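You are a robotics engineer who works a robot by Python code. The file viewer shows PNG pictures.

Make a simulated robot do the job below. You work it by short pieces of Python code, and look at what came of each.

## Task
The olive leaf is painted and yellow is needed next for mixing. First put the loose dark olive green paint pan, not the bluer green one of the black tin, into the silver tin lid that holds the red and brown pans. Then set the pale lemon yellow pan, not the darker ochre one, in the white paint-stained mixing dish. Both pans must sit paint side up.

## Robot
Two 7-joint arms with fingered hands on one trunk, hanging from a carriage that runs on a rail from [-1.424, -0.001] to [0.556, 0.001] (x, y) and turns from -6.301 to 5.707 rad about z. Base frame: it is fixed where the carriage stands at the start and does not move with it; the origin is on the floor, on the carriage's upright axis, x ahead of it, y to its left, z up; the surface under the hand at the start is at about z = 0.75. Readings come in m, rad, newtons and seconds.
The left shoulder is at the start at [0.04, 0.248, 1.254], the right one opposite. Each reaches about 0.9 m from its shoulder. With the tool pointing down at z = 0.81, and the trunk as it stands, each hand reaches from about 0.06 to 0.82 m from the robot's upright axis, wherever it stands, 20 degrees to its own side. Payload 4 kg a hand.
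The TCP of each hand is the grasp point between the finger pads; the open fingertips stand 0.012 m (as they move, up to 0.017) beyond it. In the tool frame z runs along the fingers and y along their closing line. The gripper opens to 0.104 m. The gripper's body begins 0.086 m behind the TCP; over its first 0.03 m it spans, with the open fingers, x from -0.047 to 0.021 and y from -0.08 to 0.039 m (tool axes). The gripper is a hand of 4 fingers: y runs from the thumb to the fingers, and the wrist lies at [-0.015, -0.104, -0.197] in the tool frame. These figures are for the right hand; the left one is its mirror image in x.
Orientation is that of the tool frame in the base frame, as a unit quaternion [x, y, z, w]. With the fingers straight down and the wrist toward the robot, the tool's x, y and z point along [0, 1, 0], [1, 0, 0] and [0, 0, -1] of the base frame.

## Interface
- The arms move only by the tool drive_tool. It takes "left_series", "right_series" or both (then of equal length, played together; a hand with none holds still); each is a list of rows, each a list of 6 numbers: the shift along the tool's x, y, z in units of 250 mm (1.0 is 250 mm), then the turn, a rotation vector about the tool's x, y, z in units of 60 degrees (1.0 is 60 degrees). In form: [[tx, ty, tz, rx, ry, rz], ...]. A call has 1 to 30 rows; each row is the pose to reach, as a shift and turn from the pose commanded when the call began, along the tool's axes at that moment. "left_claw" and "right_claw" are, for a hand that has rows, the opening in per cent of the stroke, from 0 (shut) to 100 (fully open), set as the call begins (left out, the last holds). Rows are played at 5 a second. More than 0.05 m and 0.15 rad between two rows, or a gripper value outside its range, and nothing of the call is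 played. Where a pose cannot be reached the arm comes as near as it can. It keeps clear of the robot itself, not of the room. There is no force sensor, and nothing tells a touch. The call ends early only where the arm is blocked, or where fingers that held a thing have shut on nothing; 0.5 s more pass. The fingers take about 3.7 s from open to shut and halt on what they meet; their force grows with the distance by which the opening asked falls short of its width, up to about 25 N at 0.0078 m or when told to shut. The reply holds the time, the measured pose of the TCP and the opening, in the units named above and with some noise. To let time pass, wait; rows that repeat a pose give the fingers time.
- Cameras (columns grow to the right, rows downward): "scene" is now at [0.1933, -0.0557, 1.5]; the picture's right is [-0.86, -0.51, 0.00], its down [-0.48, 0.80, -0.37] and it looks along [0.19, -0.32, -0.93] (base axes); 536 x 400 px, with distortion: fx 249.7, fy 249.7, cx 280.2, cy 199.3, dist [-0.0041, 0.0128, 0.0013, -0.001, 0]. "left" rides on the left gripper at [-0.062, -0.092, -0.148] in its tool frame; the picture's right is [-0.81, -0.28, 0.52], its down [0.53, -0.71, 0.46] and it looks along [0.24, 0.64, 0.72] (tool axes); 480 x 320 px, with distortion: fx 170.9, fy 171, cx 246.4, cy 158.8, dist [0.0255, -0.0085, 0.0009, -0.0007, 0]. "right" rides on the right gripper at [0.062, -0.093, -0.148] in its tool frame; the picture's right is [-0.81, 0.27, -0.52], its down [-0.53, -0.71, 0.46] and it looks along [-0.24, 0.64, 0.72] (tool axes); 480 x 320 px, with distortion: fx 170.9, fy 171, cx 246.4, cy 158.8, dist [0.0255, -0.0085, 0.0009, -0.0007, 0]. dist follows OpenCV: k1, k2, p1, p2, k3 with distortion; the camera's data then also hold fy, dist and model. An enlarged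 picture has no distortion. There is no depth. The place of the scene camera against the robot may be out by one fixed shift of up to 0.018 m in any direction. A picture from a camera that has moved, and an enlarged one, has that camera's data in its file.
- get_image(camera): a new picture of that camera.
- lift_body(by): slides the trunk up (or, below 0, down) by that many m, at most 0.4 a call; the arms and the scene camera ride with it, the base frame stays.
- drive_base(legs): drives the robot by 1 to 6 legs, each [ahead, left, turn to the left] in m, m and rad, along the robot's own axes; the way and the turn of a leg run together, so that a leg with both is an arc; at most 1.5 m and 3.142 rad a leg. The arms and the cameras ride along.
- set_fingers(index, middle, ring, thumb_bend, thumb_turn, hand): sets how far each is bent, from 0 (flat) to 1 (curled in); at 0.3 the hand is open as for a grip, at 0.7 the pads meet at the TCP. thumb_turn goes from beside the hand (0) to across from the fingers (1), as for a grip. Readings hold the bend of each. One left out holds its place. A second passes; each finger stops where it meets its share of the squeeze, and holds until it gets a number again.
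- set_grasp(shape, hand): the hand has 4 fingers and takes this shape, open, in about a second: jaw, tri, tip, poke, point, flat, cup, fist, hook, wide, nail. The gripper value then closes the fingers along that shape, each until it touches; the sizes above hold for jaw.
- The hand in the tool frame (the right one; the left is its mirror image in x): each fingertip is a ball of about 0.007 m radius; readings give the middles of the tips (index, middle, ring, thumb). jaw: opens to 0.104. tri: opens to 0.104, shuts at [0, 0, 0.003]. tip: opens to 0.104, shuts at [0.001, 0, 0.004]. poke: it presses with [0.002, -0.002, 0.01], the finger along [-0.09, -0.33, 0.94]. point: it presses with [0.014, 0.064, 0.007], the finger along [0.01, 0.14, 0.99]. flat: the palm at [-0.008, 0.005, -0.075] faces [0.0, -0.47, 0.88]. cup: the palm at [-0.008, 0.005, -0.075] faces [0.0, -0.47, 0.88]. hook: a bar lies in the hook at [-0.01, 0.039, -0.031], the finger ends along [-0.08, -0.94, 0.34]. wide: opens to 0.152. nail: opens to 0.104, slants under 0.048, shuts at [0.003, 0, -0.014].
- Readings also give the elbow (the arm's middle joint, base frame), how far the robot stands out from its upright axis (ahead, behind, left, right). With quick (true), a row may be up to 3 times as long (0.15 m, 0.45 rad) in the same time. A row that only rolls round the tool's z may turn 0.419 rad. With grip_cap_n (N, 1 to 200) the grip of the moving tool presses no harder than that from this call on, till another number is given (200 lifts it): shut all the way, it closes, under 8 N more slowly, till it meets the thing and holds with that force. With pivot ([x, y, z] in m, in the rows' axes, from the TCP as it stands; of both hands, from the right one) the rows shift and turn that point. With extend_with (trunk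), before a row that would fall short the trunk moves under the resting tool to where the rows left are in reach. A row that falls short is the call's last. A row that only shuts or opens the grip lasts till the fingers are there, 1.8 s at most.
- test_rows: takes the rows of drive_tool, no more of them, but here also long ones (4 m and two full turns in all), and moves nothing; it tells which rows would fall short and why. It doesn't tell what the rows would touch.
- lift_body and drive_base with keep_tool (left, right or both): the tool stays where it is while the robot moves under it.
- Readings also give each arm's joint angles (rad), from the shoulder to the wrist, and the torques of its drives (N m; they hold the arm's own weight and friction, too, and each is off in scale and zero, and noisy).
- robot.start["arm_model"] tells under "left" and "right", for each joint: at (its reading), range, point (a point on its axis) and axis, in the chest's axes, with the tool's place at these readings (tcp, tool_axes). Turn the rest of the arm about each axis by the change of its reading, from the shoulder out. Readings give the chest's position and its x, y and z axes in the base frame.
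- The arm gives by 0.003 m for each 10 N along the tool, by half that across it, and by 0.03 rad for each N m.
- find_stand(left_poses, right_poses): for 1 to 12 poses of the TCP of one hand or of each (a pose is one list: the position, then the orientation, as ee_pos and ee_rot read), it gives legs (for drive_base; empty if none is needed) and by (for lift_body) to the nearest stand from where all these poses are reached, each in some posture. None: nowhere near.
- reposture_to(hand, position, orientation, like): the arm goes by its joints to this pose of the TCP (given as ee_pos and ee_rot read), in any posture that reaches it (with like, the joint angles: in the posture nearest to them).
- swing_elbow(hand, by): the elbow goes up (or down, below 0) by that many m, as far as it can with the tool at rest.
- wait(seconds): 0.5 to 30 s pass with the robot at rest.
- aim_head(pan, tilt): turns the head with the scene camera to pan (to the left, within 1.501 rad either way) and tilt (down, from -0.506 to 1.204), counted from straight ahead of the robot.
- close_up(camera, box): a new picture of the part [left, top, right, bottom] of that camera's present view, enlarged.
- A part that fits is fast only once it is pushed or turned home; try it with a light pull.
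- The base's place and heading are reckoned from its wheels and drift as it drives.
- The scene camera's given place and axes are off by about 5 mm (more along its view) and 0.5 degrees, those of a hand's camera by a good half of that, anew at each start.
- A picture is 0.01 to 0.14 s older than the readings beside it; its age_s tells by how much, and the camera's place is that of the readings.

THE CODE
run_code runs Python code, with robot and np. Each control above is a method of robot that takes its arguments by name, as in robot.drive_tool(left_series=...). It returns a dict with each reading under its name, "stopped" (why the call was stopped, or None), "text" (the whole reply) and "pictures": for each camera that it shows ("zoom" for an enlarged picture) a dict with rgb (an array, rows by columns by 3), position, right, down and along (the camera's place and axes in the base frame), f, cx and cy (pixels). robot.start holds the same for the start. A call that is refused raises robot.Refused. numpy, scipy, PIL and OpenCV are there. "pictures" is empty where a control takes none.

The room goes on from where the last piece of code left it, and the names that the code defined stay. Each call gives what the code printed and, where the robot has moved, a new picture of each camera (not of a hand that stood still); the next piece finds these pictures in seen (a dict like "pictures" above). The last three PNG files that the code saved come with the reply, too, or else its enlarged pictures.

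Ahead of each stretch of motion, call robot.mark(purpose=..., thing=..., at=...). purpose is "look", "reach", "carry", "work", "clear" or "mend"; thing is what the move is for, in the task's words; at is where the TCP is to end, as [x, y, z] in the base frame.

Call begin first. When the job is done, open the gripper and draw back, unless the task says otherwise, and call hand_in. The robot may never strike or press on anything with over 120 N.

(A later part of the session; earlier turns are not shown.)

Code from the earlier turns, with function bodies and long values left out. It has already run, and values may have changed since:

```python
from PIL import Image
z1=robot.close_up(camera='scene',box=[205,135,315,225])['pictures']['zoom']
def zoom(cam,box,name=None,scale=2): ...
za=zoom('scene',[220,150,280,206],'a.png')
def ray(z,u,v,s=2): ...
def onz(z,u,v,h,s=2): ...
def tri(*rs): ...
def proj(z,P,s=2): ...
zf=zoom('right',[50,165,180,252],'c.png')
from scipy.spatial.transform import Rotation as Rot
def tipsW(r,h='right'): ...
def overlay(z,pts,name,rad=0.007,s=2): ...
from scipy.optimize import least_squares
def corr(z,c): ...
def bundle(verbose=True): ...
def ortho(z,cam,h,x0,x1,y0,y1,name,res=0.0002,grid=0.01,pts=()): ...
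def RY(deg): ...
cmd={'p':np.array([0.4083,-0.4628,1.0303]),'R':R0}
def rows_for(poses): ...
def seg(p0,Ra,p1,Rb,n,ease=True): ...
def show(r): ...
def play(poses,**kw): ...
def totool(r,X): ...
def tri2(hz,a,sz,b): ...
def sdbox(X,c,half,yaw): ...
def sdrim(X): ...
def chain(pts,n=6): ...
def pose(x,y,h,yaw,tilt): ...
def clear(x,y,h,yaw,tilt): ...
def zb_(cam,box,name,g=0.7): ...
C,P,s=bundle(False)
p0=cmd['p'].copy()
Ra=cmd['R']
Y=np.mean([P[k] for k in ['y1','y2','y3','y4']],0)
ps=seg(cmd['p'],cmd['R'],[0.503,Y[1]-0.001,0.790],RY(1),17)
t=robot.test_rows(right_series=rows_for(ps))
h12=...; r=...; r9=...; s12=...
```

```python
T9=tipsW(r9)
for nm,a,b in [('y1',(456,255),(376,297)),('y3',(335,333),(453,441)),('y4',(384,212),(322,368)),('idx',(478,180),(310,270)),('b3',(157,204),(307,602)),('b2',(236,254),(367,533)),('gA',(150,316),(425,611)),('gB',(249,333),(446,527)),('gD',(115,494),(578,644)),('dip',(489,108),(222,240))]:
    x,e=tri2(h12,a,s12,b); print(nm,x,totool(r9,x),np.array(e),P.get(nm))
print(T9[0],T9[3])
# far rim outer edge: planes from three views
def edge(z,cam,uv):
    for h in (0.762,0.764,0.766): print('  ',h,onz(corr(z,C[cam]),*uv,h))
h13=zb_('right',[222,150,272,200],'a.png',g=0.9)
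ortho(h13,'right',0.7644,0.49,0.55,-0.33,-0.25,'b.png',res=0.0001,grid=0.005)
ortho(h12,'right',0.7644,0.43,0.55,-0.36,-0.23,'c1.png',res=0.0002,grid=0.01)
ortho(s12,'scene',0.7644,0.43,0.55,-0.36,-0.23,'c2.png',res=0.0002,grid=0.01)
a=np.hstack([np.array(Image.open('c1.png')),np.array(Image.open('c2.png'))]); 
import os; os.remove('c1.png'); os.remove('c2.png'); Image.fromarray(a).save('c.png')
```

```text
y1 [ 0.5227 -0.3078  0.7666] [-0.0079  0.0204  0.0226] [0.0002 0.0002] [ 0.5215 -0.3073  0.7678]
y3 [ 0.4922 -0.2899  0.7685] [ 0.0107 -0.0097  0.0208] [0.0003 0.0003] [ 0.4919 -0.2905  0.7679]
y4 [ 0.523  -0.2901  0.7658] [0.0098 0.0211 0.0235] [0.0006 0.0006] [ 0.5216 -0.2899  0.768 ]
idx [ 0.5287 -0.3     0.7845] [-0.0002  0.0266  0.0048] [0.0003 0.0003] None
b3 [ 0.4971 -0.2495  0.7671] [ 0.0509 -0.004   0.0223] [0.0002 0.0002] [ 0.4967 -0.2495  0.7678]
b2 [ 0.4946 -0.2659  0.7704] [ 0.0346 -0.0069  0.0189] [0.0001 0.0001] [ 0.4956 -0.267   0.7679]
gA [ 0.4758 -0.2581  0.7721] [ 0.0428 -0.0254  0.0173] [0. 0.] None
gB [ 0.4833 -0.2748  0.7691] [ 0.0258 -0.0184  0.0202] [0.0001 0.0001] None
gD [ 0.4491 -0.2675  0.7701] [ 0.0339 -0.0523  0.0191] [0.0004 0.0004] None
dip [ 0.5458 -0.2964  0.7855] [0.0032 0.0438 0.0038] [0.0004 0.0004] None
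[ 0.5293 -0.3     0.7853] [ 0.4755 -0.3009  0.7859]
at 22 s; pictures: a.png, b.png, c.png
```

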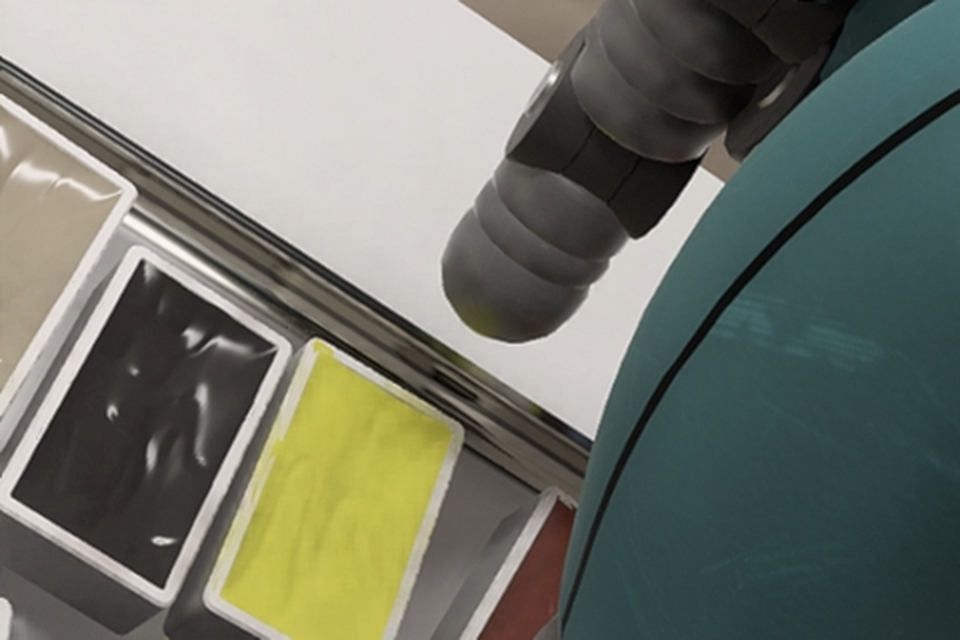

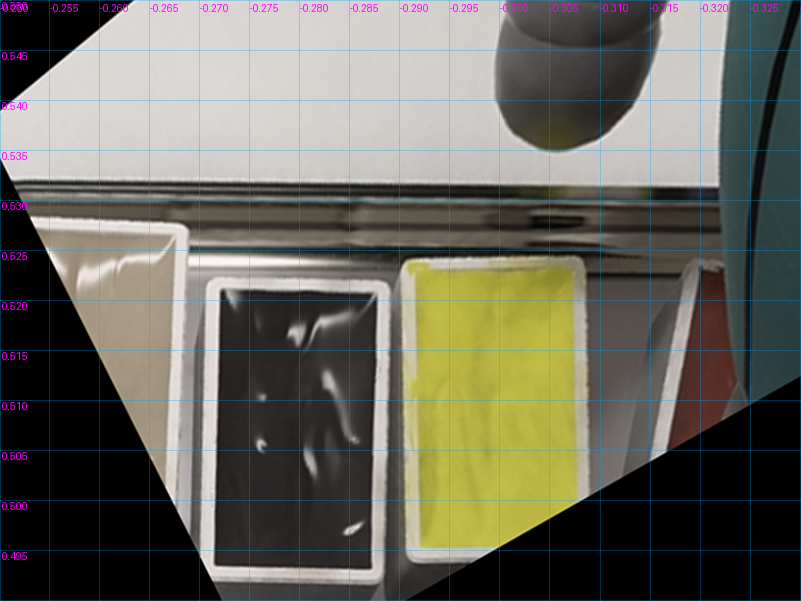

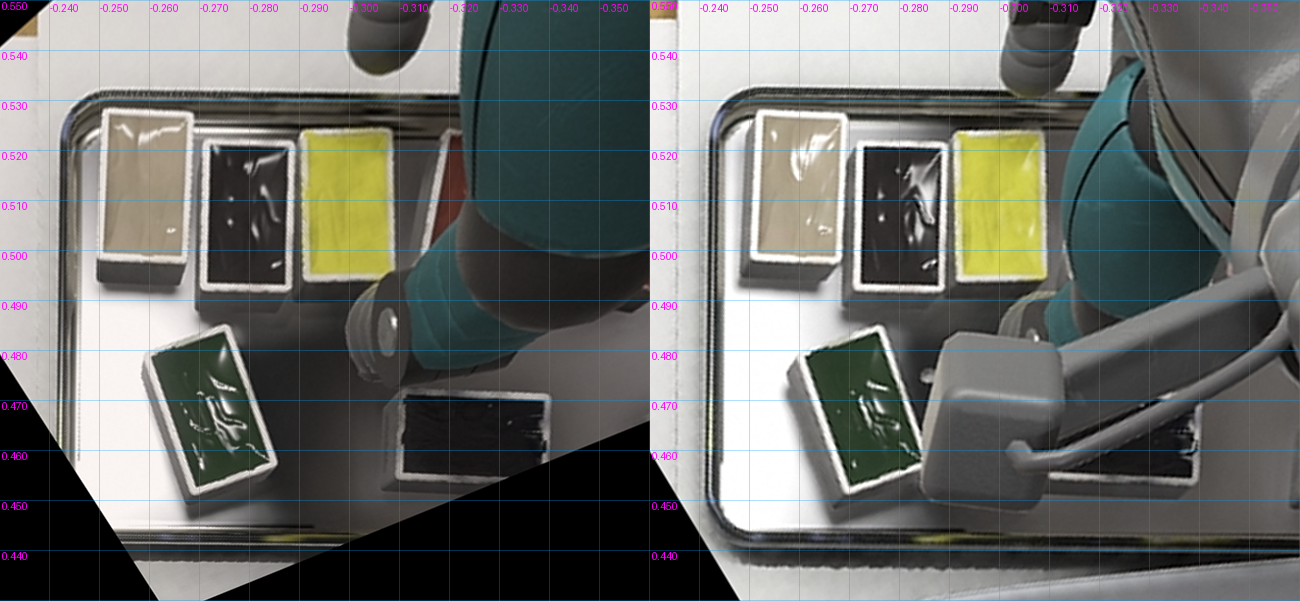

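```python
r=play(seg(cmd['p'],cmd['R'],[0.5040,-0.2983,0.7770],RY(1),3),right_claw=33); r10=r
h14=zb_('right',[205,150,285,230],'a.png',g=0.85)
s14=zb_('scene',[215,160,275,205],'b.png')
```

```text
stopped None t 22.7
right_ee_pos [0.5034, -0.2981, 0.7771]
right_ee_rot [0.699, 0.715, 0.002, -0.001]
right_gripper_width 0.0327
right_bend [0.57, 0.93, 0.95, 0.58, 1.0]
right_fingertips [[0.0002, 0.0244, 0.0039], [-0.0087, -0.0039, -0.0466], [-0.0256, -0.0075, -0.0558], [-0.0004, -0.0245, 0.0029]]
right_joint angles [0.108, 0.834, -0.525, 1.829, 0.389, -0.929, 0.667]
right_joint torques [11.68, 11.63, 5.51, 3.94, -0.37, 0.29, 0.2]
right_elbow [0.0888, -0.4788, 1.0321]
chest position [-0.0002, 0.0008, 1.2539]
cmd [ 0.504  -0.2983  0.777 ] err [-0.0006  0.0002  0.0001] roterr [ 0.0043 -0.0014  0.0052]
tipsW [[ 0.5278 -0.2973  0.7732]
 [ 0.4996 -0.3071  0.8237]
 [ 0.4964 -0.3241  0.8328]
 [ 0.4789 -0.299   0.7742]]
at 23 s; pictures: scene, right, a.png, b.png
```

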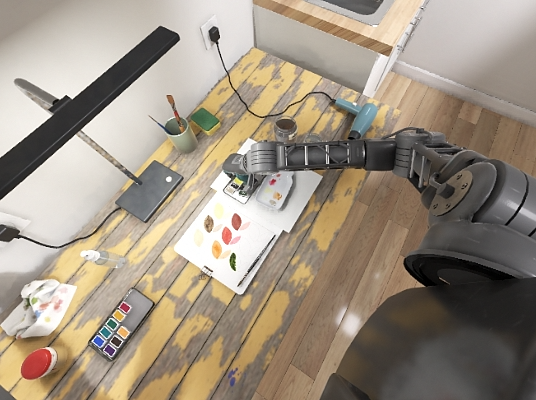

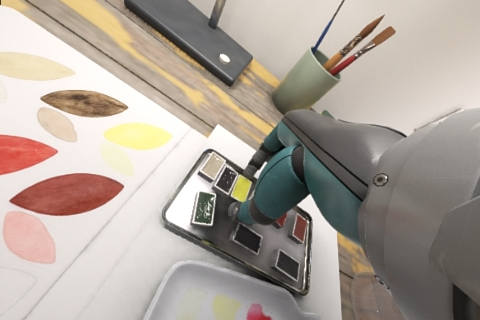

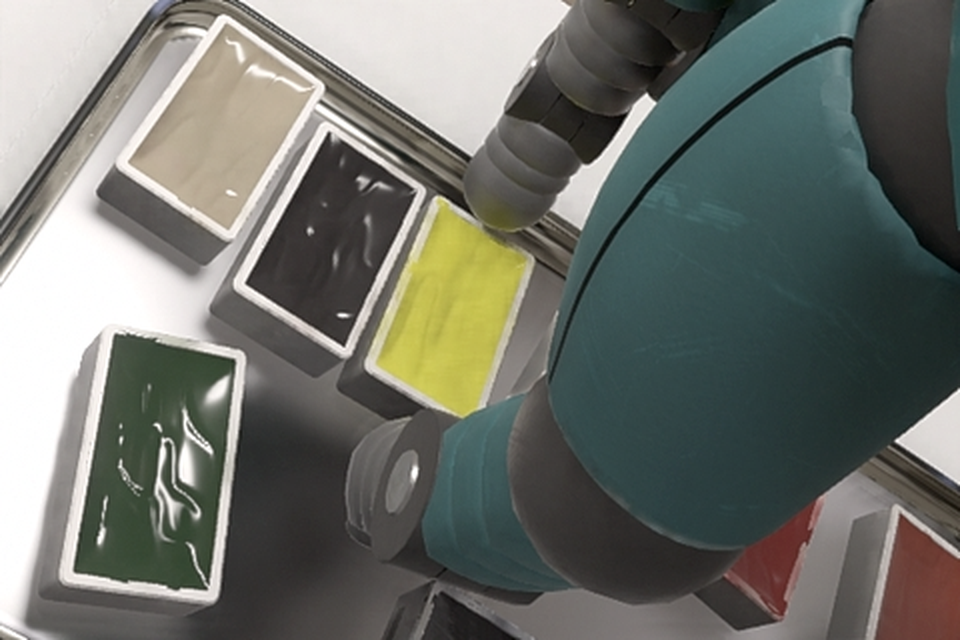

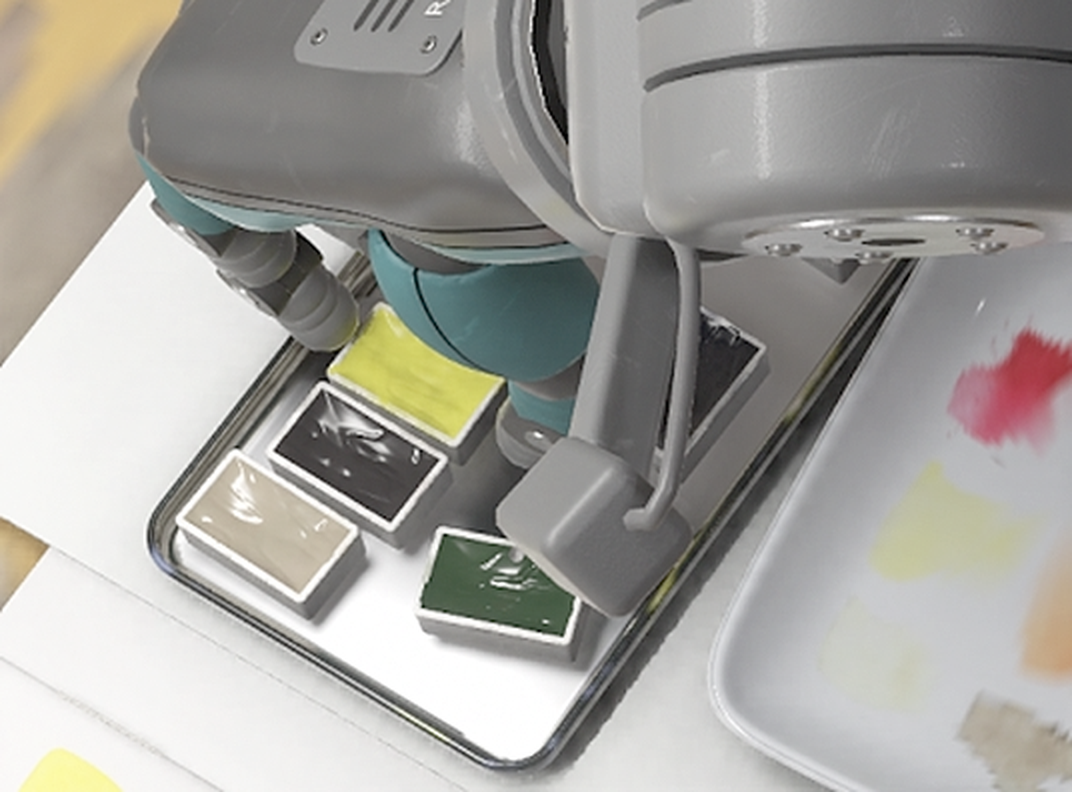

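```python
p0=cmd['p'].copy(); Rg=RY(0.7)*Rot.from_euler('x',-1.2,degrees=True)
ps=[(p0+[-0.003,-0.0003,-0.0007],cmd['R']),(p0+[-0.006,-0.0006,-0.0028],Rg),(p0+[-0.0085,-0.0008,-0.005],Rg),(p0+[-0.009,-0.0008,-0.0065],Rg)]
r=play(ps); r11=r
h15=zb_('right',[205,150,285,230],'a.png',g=0.85)
s15=zb_('scene',[215,160,275,205],'b.png')
```

```text
stopped None t 23.8
right_ee_pos [0.4972, -0.2984, 0.7726]
right_ee_rot [0.704, 0.711, 0.008, 0.007]
right_gripper_width 0.0349
right_bend [0.56, 0.93, 0.95, 0.57, 1.0]
right_fingertips [[0.0001, 0.0253, 0.0045], [-0.0087, -0.0039, -0.0466], [-0.0256, -0.0075, -0.0558], [-0.0001, -0.0254, 0.0031]]
right_joint angles [0.065, 0.836, -0.513, 1.85, 0.333, -0.911, 0.707]
right_joint torques [11.19, 11.81, 4.62, 3.18, -0.23, 0.16, 0.13]
right_elbow [0.081, -0.4785, 1.026]
chest position [-0.0, 0.0007, 1.254]
cmd [ 0.495  -0.2991  0.7705] err [0.0022 0.0007 0.0021] roterr [ 0.0013 -0.0002 -0.0023]
tipsW [[ 0.5226 -0.298   0.7686]
 [ 0.4924 -0.3072  0.8191]
 [ 0.4888 -0.3242  0.8282]
 [ 0.4719 -0.2987  0.769 ]]
at 24 s; pictures: scene, right, a.png, b.png
```

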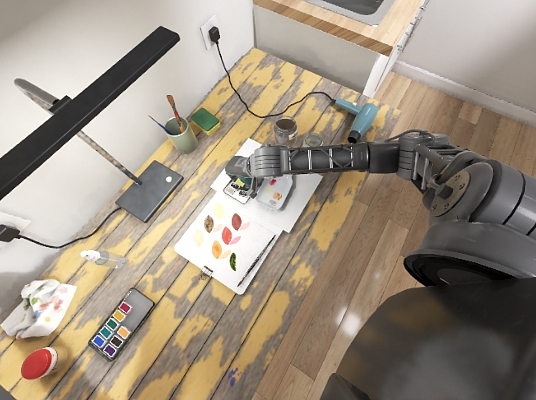

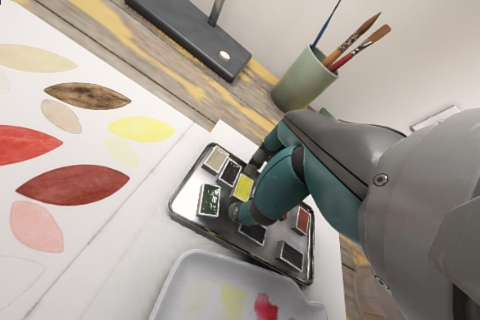

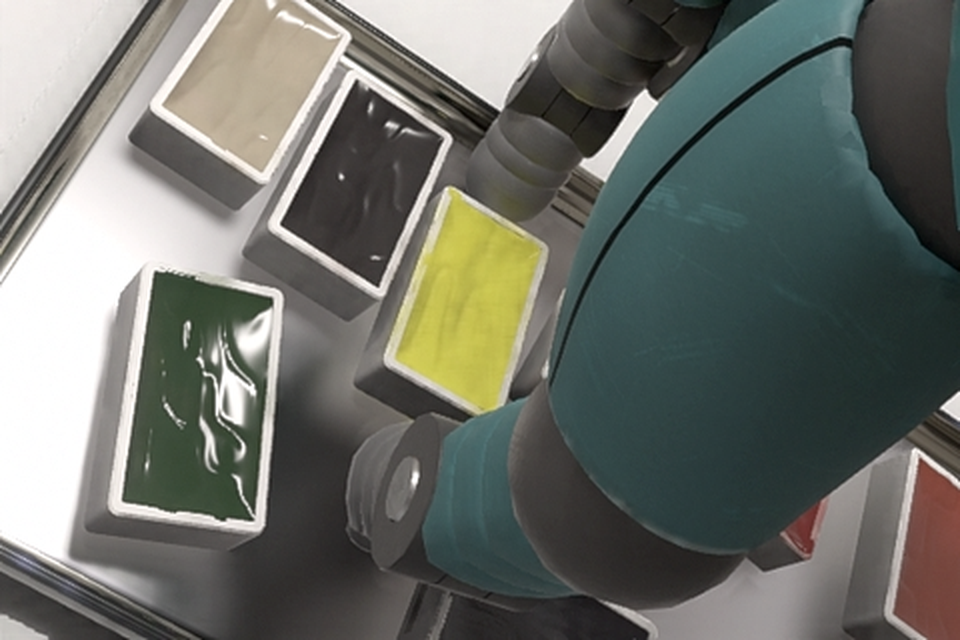

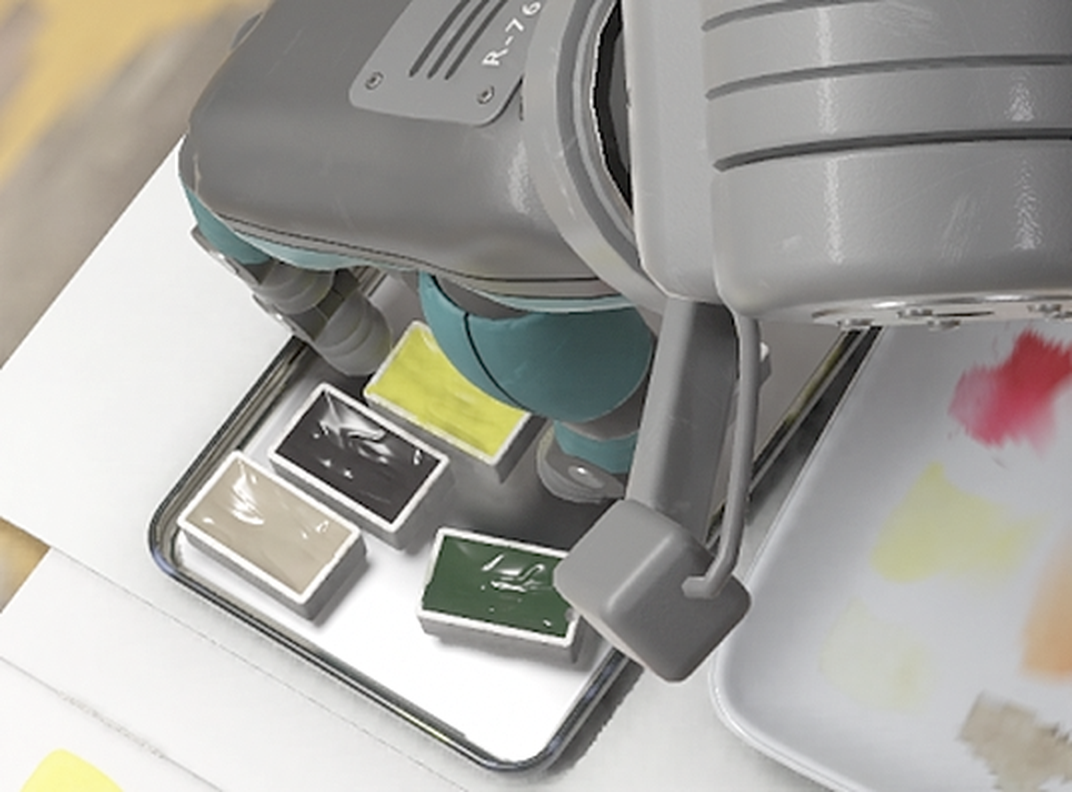

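```python
for uv in [(416,320),(363,394),(493,464)]: print(onz(corr(s15,C['scene']),*uv,0.7679))
r=play([(cmd['p']+[0,0,-0.001],cmd['R']),(cmd['p']+[0,0,-0.002],cmd['R'])]); r12=r
h16=zb_('right',[205,150,285,230],'a.png',g=0.85)
s16=zb_('scene',[215,160,275,205],'b.png')
```

```text
[ 0.5133 -0.3079  0.7679]
[ 0.513  -0.2899  0.7679]
[ 0.4839 -0.2906  0.7679]
stopped None t 24.3
right_ee_pos [0.4971, -0.2987, 0.7724]
right_ee_rot [0.704, 0.711, 0.008, 0.007]
right_gripper_width 0.035
right_bend [0.56, 0.93, 0.95, 0.57, 1.0]
right_fingertips [[0.0001, 0.0253, 0.0045], [-0.0087, -0.0039, -0.0466], [-0.0256, -0.0075, -0.0558], [0.0003, -0.0245, 0.0032]]
right_joint angles [0.065, 0.836, -0.513, 1.85, 0.333, -0.911, 0.707]
right_joint torques [8.95, 10.84, 4.18, 2.66, -0.3, 0.1, 0.04]
right_elbow [0.081, -0.4785, 1.026]
chest position [-0.0, 0.0007, 1.254]
cmd [ 0.495  -0.2991  0.7685] err [0.0021 0.0004 0.0039] roterr [ 0.0013 -0.0002 -0.0023]
tipsW [[ 0.5225 -0.2983  0.7684]
 [ 0.4923 -0.3075  0.8189]
 [ 0.4887 -0.3245  0.828 ]
 [ 0.4727 -0.2986  0.7687]]
at 24 s; pictures: scene, a.png, b.png
```

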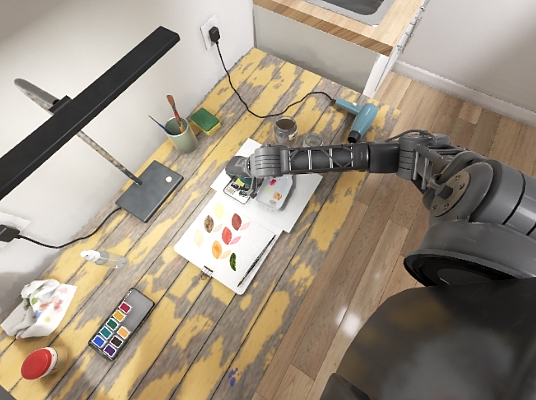

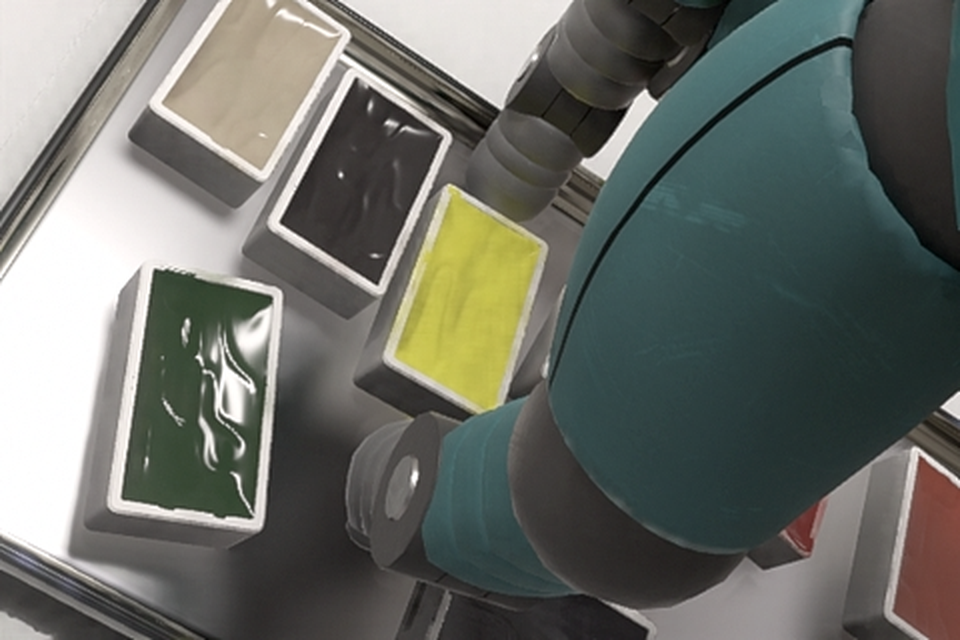

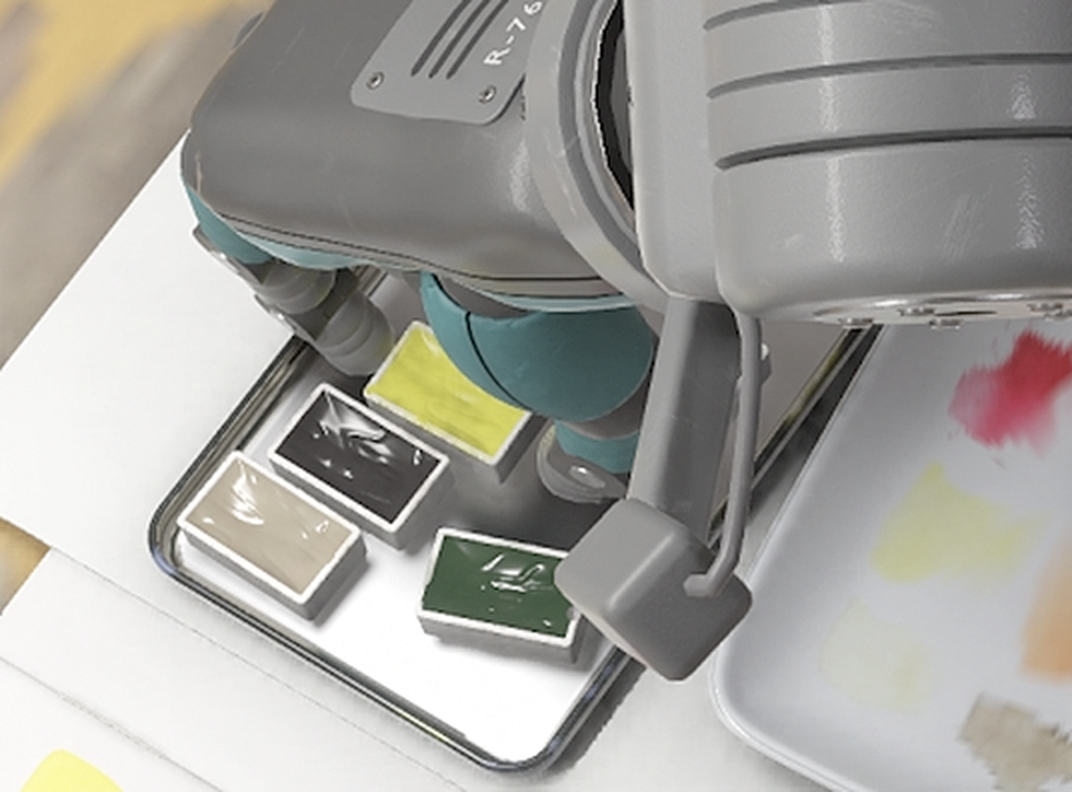

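```python
sc=corr(s16,C['scene']); hz=corr(h16,C['right'])
prs=[((178,523),(148,105)),((302,604),(263,183)),((363,534),(351,35)),((267,451),(266,226)),((394,531),(380,297)),((449,457),(452,136)),((325,381),(353,67)),((363,394),(448,183)),((416,320),(549,248)),((493,464),(381,360)),((417,610),(144,263)),((439,528),(283,287)),((570,645),(105,513))]
W=np.array([onz(sc,*a,0.7679) for a,b in prs]); U=np.array([b for a,b in prs])
W=np.vstack([W,P['r4']+[0.0012,0,0]]); U=np.vstack([U,[914,446]])
def f(x):
    z=dict(hz); z['position']=hz['position']+x[:3]
    return np.concatenate([proj(z,w)-u for w,u in zip(W,U)])
s_=least_squares(f,np.zeros(3),x_scale=.001); print(s_.x,s_.fun.round(1),np.sqrt(np.diag(np.linalg.inv(s_.jac.T@s_.jac)))*2)
T12=tipsW(r12)
h17=zb_('right',[222,155,278,195],'a.png',g=0.6)
overlay(corr(h17,C['right']),[T12[0],T12[3]],'b.png',rad=0.0074)
h18=zb_('right',[215,192,271,232],'c.png',g=0.6)
```

```text
[-0.0159  0.0071  0.0241] [ 116.5 -102.3  -82.1  -53.8  -74.   162.7   92.9 -131.1  -94.6  -63.7
  -67.6  157.7   92.4   88.2   -9.1   12.1  -20.4    1.5    3.4  -13.1
   42.     1.5   13.1   -0.6   48.9  -40.6  -58.9  -20.9] [0.0003 0.0001 0.0005]
at 24 s; pictures: a.png, b.png, c.png
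```

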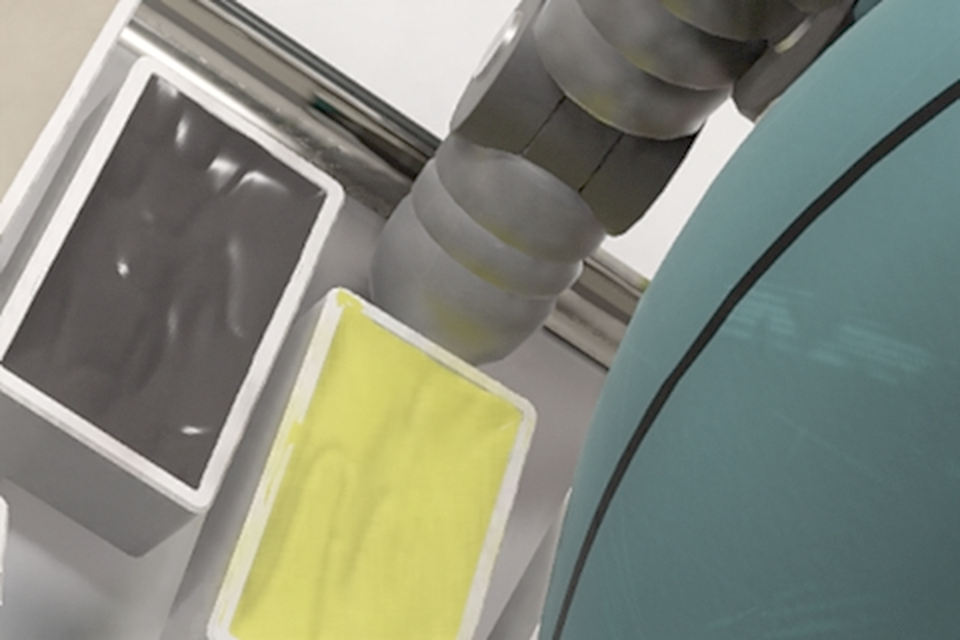

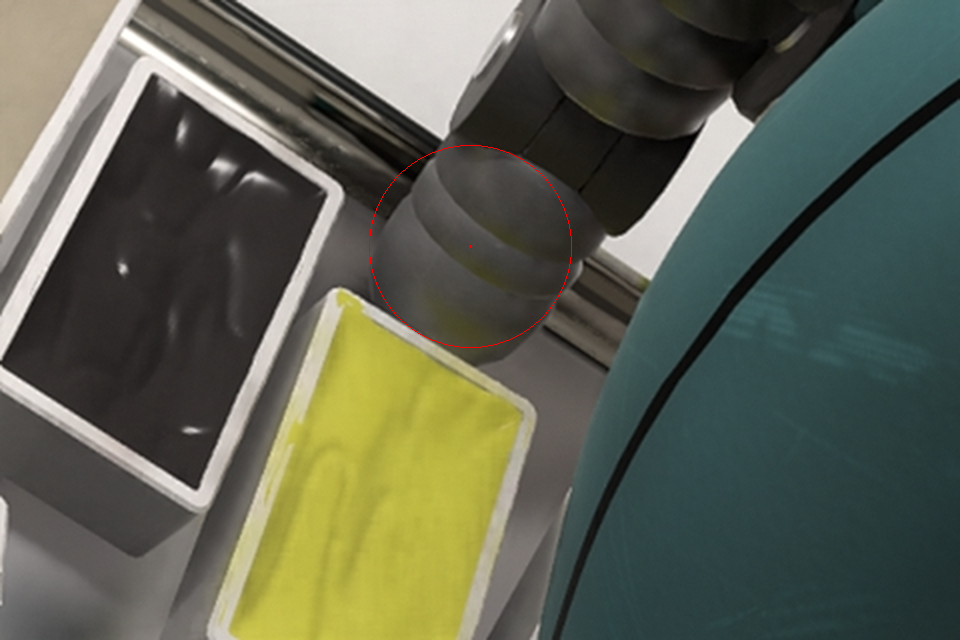

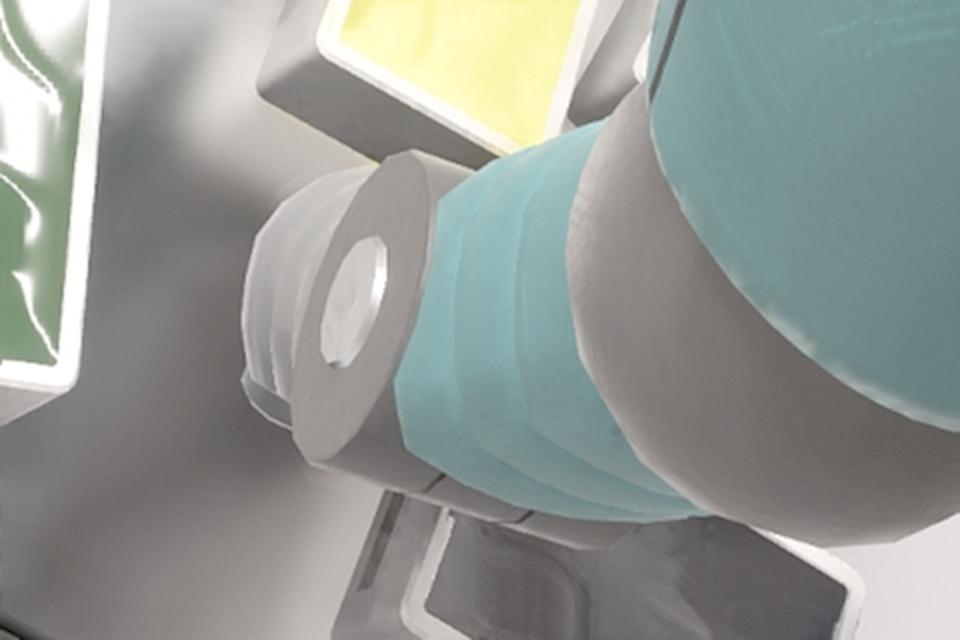

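```python
prs=[((302,604),(148,105)),((363,534),(263,183)),((236,450),(351,35)),((394,531),(266,226)),((449,457),(380,297)),((325,381),(452,136)),((267,451),(353,67)),((363,394),(448,183)),((416,320),(549,248)),((493,464),(381,360)),((417,610),(144,263)),((439,528),(283,287)),((570,645),(105,513))]
W=np.array([onz(sc,*a,0.7679) for a,b in prs]); U=np.array([b for a,b in prs])
W=np.vstack([W,P['r4']+[0.0012,0,0]]); U=np.vstack([U,[914,446]])
s_=least_squares(f,np.zeros(3),x_scale=.001); print(s_.x,s_.fun.round(1),np.sqrt(np.diag(np.linalg.inv(s_.jac.T@s_.jac)))*2)
# pan height from a vertical edge
hz17=corr(h17,C['right'])
top=onz(hz17,203,516,0.7679); print(top)
for h in (0.757,0.758,0.759,0.760): print(h,onz(hz17,135,557,h))
```

```text
[-0.0002 -0.0004  0.0002] [-2.8  0.  -5.3  2.2 -1.9 -2.2  1.2  0.6  2.7 -0.   0.9  1.8  0.7  1.2
 -2.3  0.2 -0.7 -2.1  1.8 -0.9  5.  -0.2 -3.6  1.6  1.4 -1.5  2.4 -0.8] [0.0002 0.0001 0.0004]
[ 0.4914 -0.2871  0.7679]
0.757 [ 0.4927 -0.287   0.757 ]
0.758 [ 0.4921 -0.2868  0.758 ]
0.759 [ 0.4915 -0.2865  0.759 ]
0.76 [ 0.4909 -0.2862  0.76  ]
at 24 s; pictures: none, as the robot has not moved
```

```python
pn=np.array([0.4955,-0.2991,0.7715])
r=play([(pn,cmd['R'])]*4,right_claw=0,grip_cap_n=5); r13=r
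h19=zb_('right',[205,150,285,230],'a.png',g=0.85)
s19=zb_('scene',[215,160,275,205],'b.png')
```

```text
stopped None t 25.6
right_ee_pos [0.4969, -0.2984, 0.7723]
right_ee_rot [0.704, 0.711, 0.006, 0.007]
right_gripper_width 0.0281
right_bend [0.61, 0.96, 0.99, 0.59, 1.0]
right_fingertips [[0.001, 0.0195, 0.0037], [-0.0092, -0.0036, -0.0529], [-0.0252, -0.0069, -0.0611], [-0.0007, -0.022, 0.0031]]
right_joint angles [0.066, 0.836, -0.513, 1.85, 0.333, -0.915, 0.707]
right_joint torques [10.7, 11.37, 4.97, 3.62, -0.27, 0.18, 0.15]
right_elbow [0.081, -0.4785, 1.026]
chest position [-0.0, 0.0007, 1.2539]
cmd [ 0.4955 -0.2991  0.7715] err [0.0014 0.0007 0.0008] roterr [-0.0015  0.0026 -0.0023]
tipsW [[ 0.5165 -0.2972  0.769 ]
 [ 0.4924 -0.3076  0.8251]
 [ 0.4891 -0.3236  0.8333]
 [ 0.475  -0.2993  0.7688]]
at 26 s; pictures: scene, right, a.png, b.png
```

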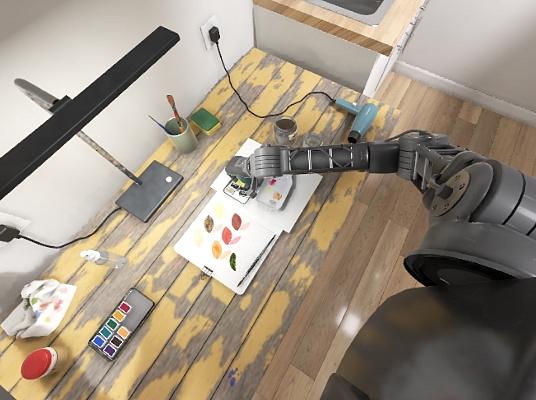

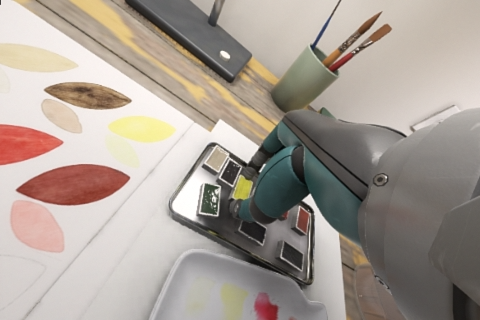

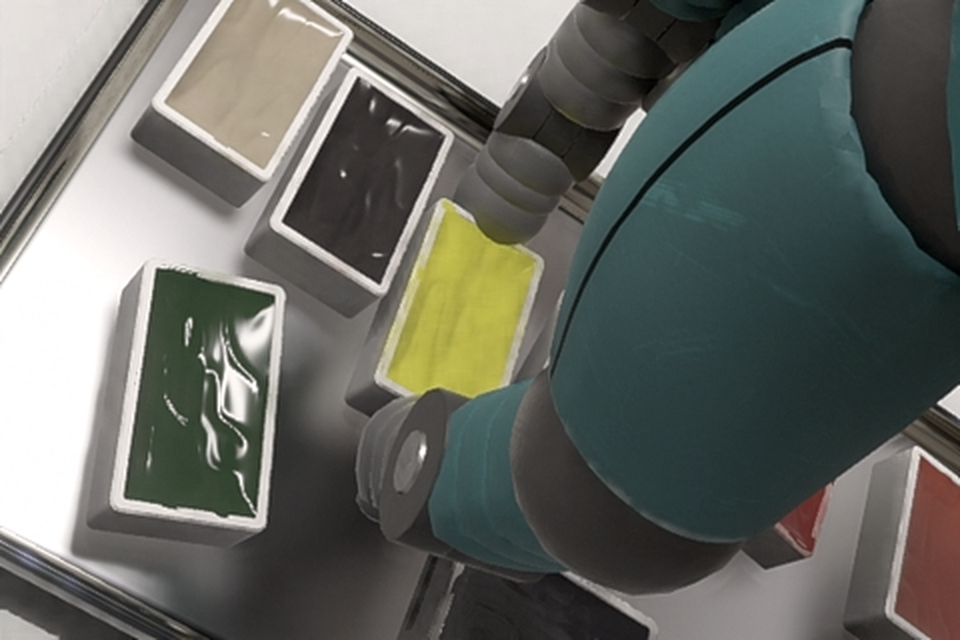

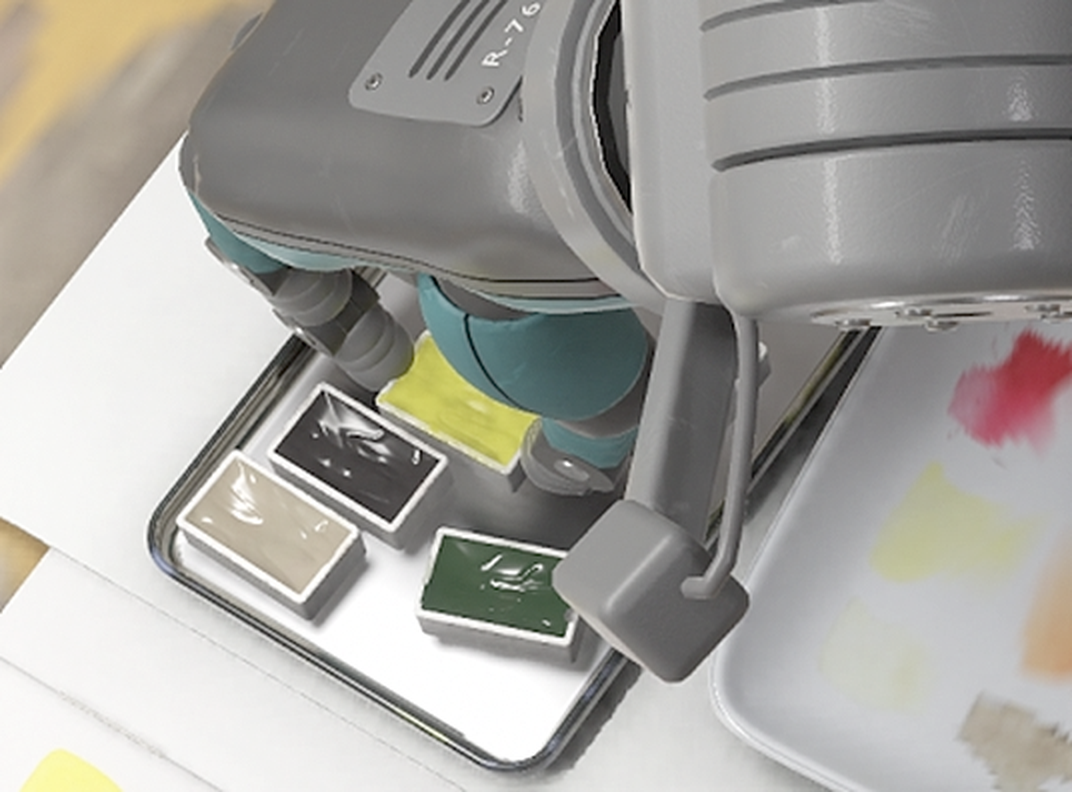

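```python
for nm,a,b in [('purple',(663,387),(952,411)),('salmon',(727,368),(935,358)),('beige tip',(196,366),(905,783)),('orange',(302,405),(933,710)),('spout',(862,320),(910,213))]:
    x,e=tri2(zf,a,za,b); print(nm,x,np.array(e))
robot.mark(purpose='carry',thing='pale lemon yellow pan, into the white mixing dish',at=[0.388,-0.355,0.775])
p0=cmd['p'].copy()
r=play([(p0+[0,0,0.004],cmd['R']),(p0+[0,0,0.009],cmd['R']),(p0+[0,0,0.014],cmd['R'])]); r14=r
h20=zb_('right',[205,150,285,230],'a.png',g=0.85)
s20=zb_('scene',[215,160,275,205],'b.png')
ortho(z1,'scene',0.762,0.31,0.47,-0.45,-0.25,'c.png',res=0.0002,grid=0.01)
```

```text
purple [ 0.3941 -0.377   0.766 ] [0.0001 0.0001]
salmon [ 0.4055 -0.3878  0.7637] [0. 0.]
beige tip [ 0.3551 -0.2899  0.7704] [0.0012 0.0012]
orange [ 0.3588 -0.3109  0.763 ] [0.0005 0.0005]
spout [ 0.4279 -0.4118  0.7777] [0.001 0.001]
stopped None t 26.6
right_ee_pos [0.4947, -0.2981, 0.7845]
right_ee_rot [0.704, 0.711, 0.007, 0.008]
right_gripper_width 0.028
right_bend [0.61, 1.0, 1.0, 0.59, 1.0]
right_fingertips [[0.001, 0.0195, 0.0037], [-0.009, -0.0036, -0.0573], [-0.0245, -0.0058, -0.0644], [-0.0007, -0.022, 0.0031]]
right_joint angles [0.065, 0.855, -0.501, 1.887, 0.349, -0.941, 0.71]
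right_joint torques [11.16, 12.35, 5.63, 4.09, -0.34, 0.28, 0.2]
right_elbow [0.0817, -0.4836, 1.0318]
chest position [-0.0001, 0.0008, 1.2539]
cmd [ 0.4955 -0.2991  0.7855] err [-0.0008  0.001  -0.001 ] roterr [-0.0015 -0.0003 -0.0023]
tipsW [[ 0.5143 -0.2969  0.7812]
 [ 0.49   -0.3071  0.8417]
 [ 0.4878 -0.3226  0.8488]
 [ 0.4728 -0.299   0.7809]]
at 27 s; pictures: scene, right, a.png, b.png, c.png
```

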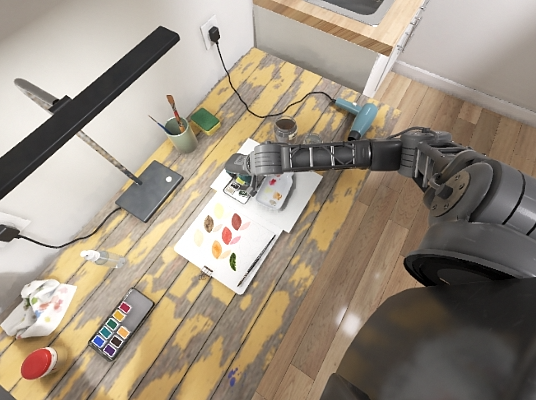

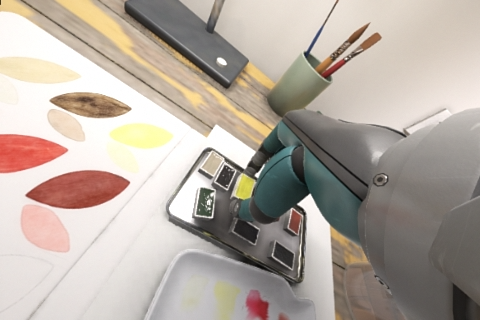

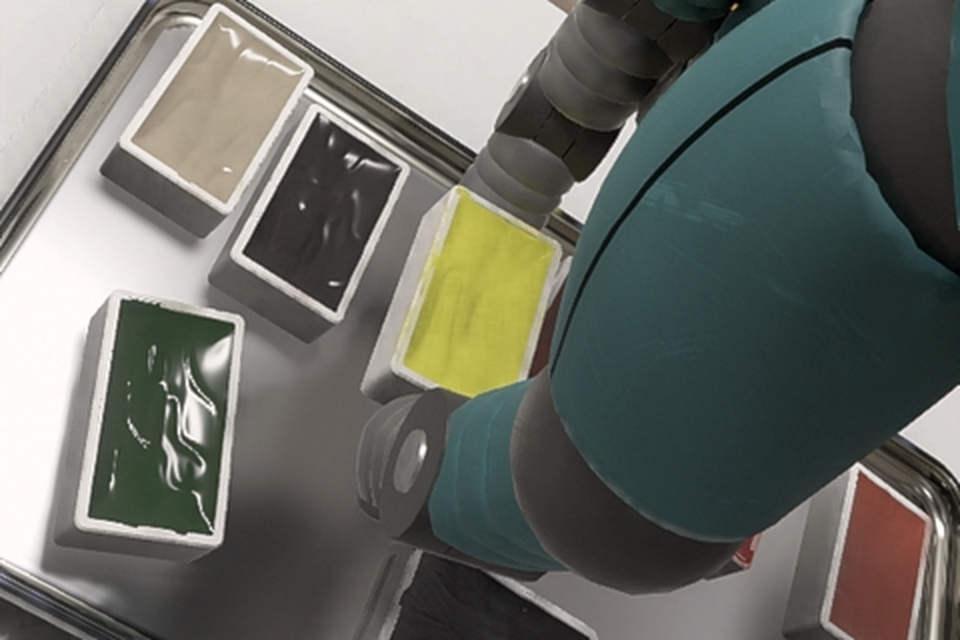

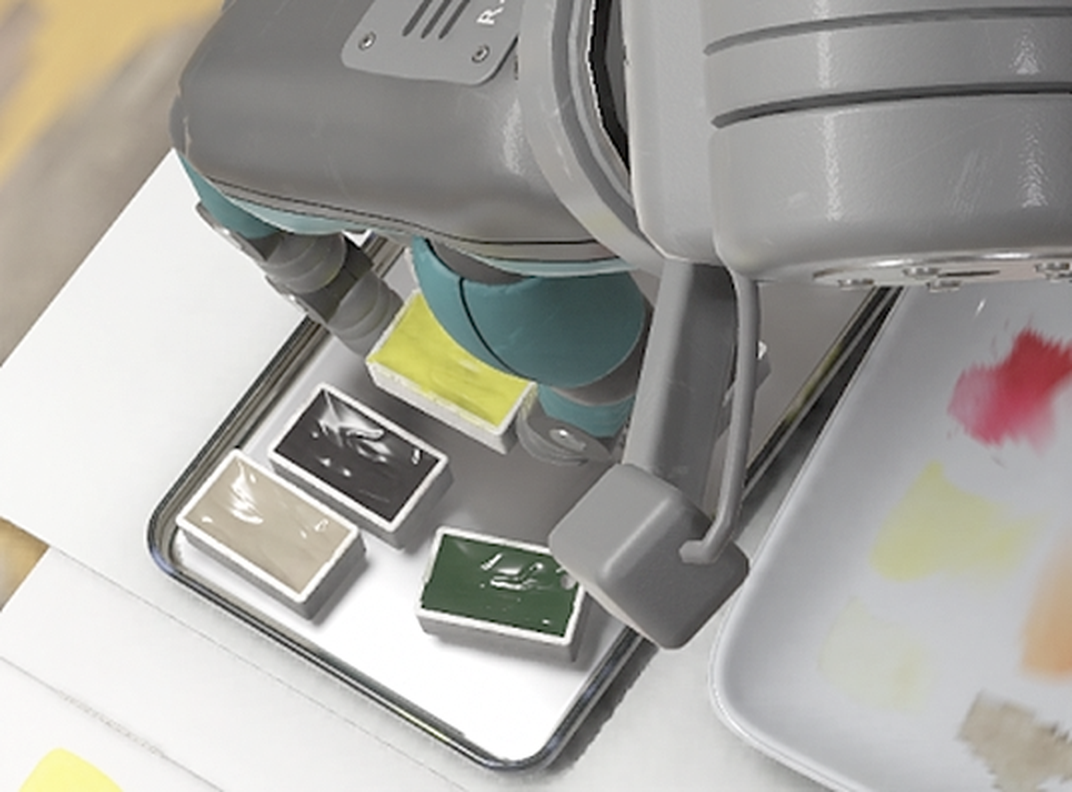

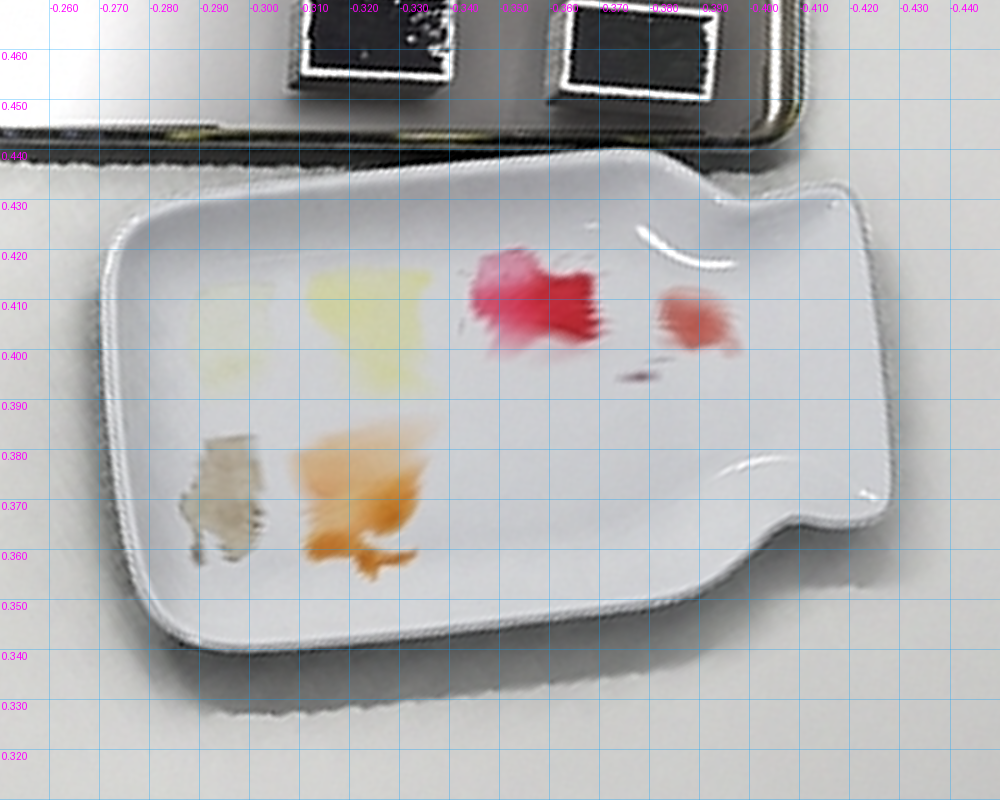

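```python
from scipy.interpolate import PchipInterpolator
p0=cmd['p'].copy()
kn=np.array([p0,p0+[-0.006,-0.003,0.011],[0.465,-0.315,0.804],[0.42,-0.338,0.804],[0.392,-0.351,0.797],[0.388,-0.353,0.786]])
it=PchipInterpolator([0,2,4.5,7.5,10.5,13],kn)
ps=[(it(i),cmd['R']) for i in range(1,14)]
t=robot.test_rows(right_series=rows_for(ps)); print(t['text'])
if 'every row is in reach' in t['text']:
    r=play(ps); r15=r
    h21=zb_('right',[205,150,285,230],'a.png',g=0.85)
    h22=zb_('right',[165,130,325,280],'b.png',g=1)
    s21=zb_('scene',[240,160,305,212],'c.png',g=1)
```

```text
every row is in reach
right fingertips at the last pose, as now bent (base frame): [[0.407, -0.352, 0.782], [0.384, -0.362, 0.843], [0.382, -0.378, 0.85], [0.366, -0.353, 0.782]]
stopped None t 29.5
right_ee_pos [0.389, -0.3528, 0.7864]
right_ee_rot [0.704, 0.711, 0.006, 0.007]
right_gripper_width 0.0278
right_bend [0.61, 1.0, 1.0, 0.59, 1.0]
right_fingertips [[0.001, 0.0195, 0.0037], [-0.009, -0.0036, -0.0573], [-0.0245, -0.0058, -0.0644], [-0.0007, -0.022, 0.0031]]
right_joint angles [-0.45, 1.169, -0.244, 2.124, 0.265, -0.742, 0.97]
right_joint torques [6.35, 14.42, 5.41, 3.39, -0.41, 0.26, 0.16]
right_elbow [0.0089, -0.5448, 1.1227]
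chest position [-0.0001, 0.0008, 1.2541]
cmd [ 0.388 -0.353  0.786] err [0.001  0.0002 0.0004] roterr [-0.0015  0.0026 -0.0023]
tipsW [[ 0.4086 -0.3516  0.7831]
 [ 0.3844 -0.3618  0.8436]
 [ 0.3823 -0.3773  0.8507]
 [ 0.3671 -0.3537  0.7829]]
at 30 s; pictures: scene, right, a.png, b.png, c.png
```

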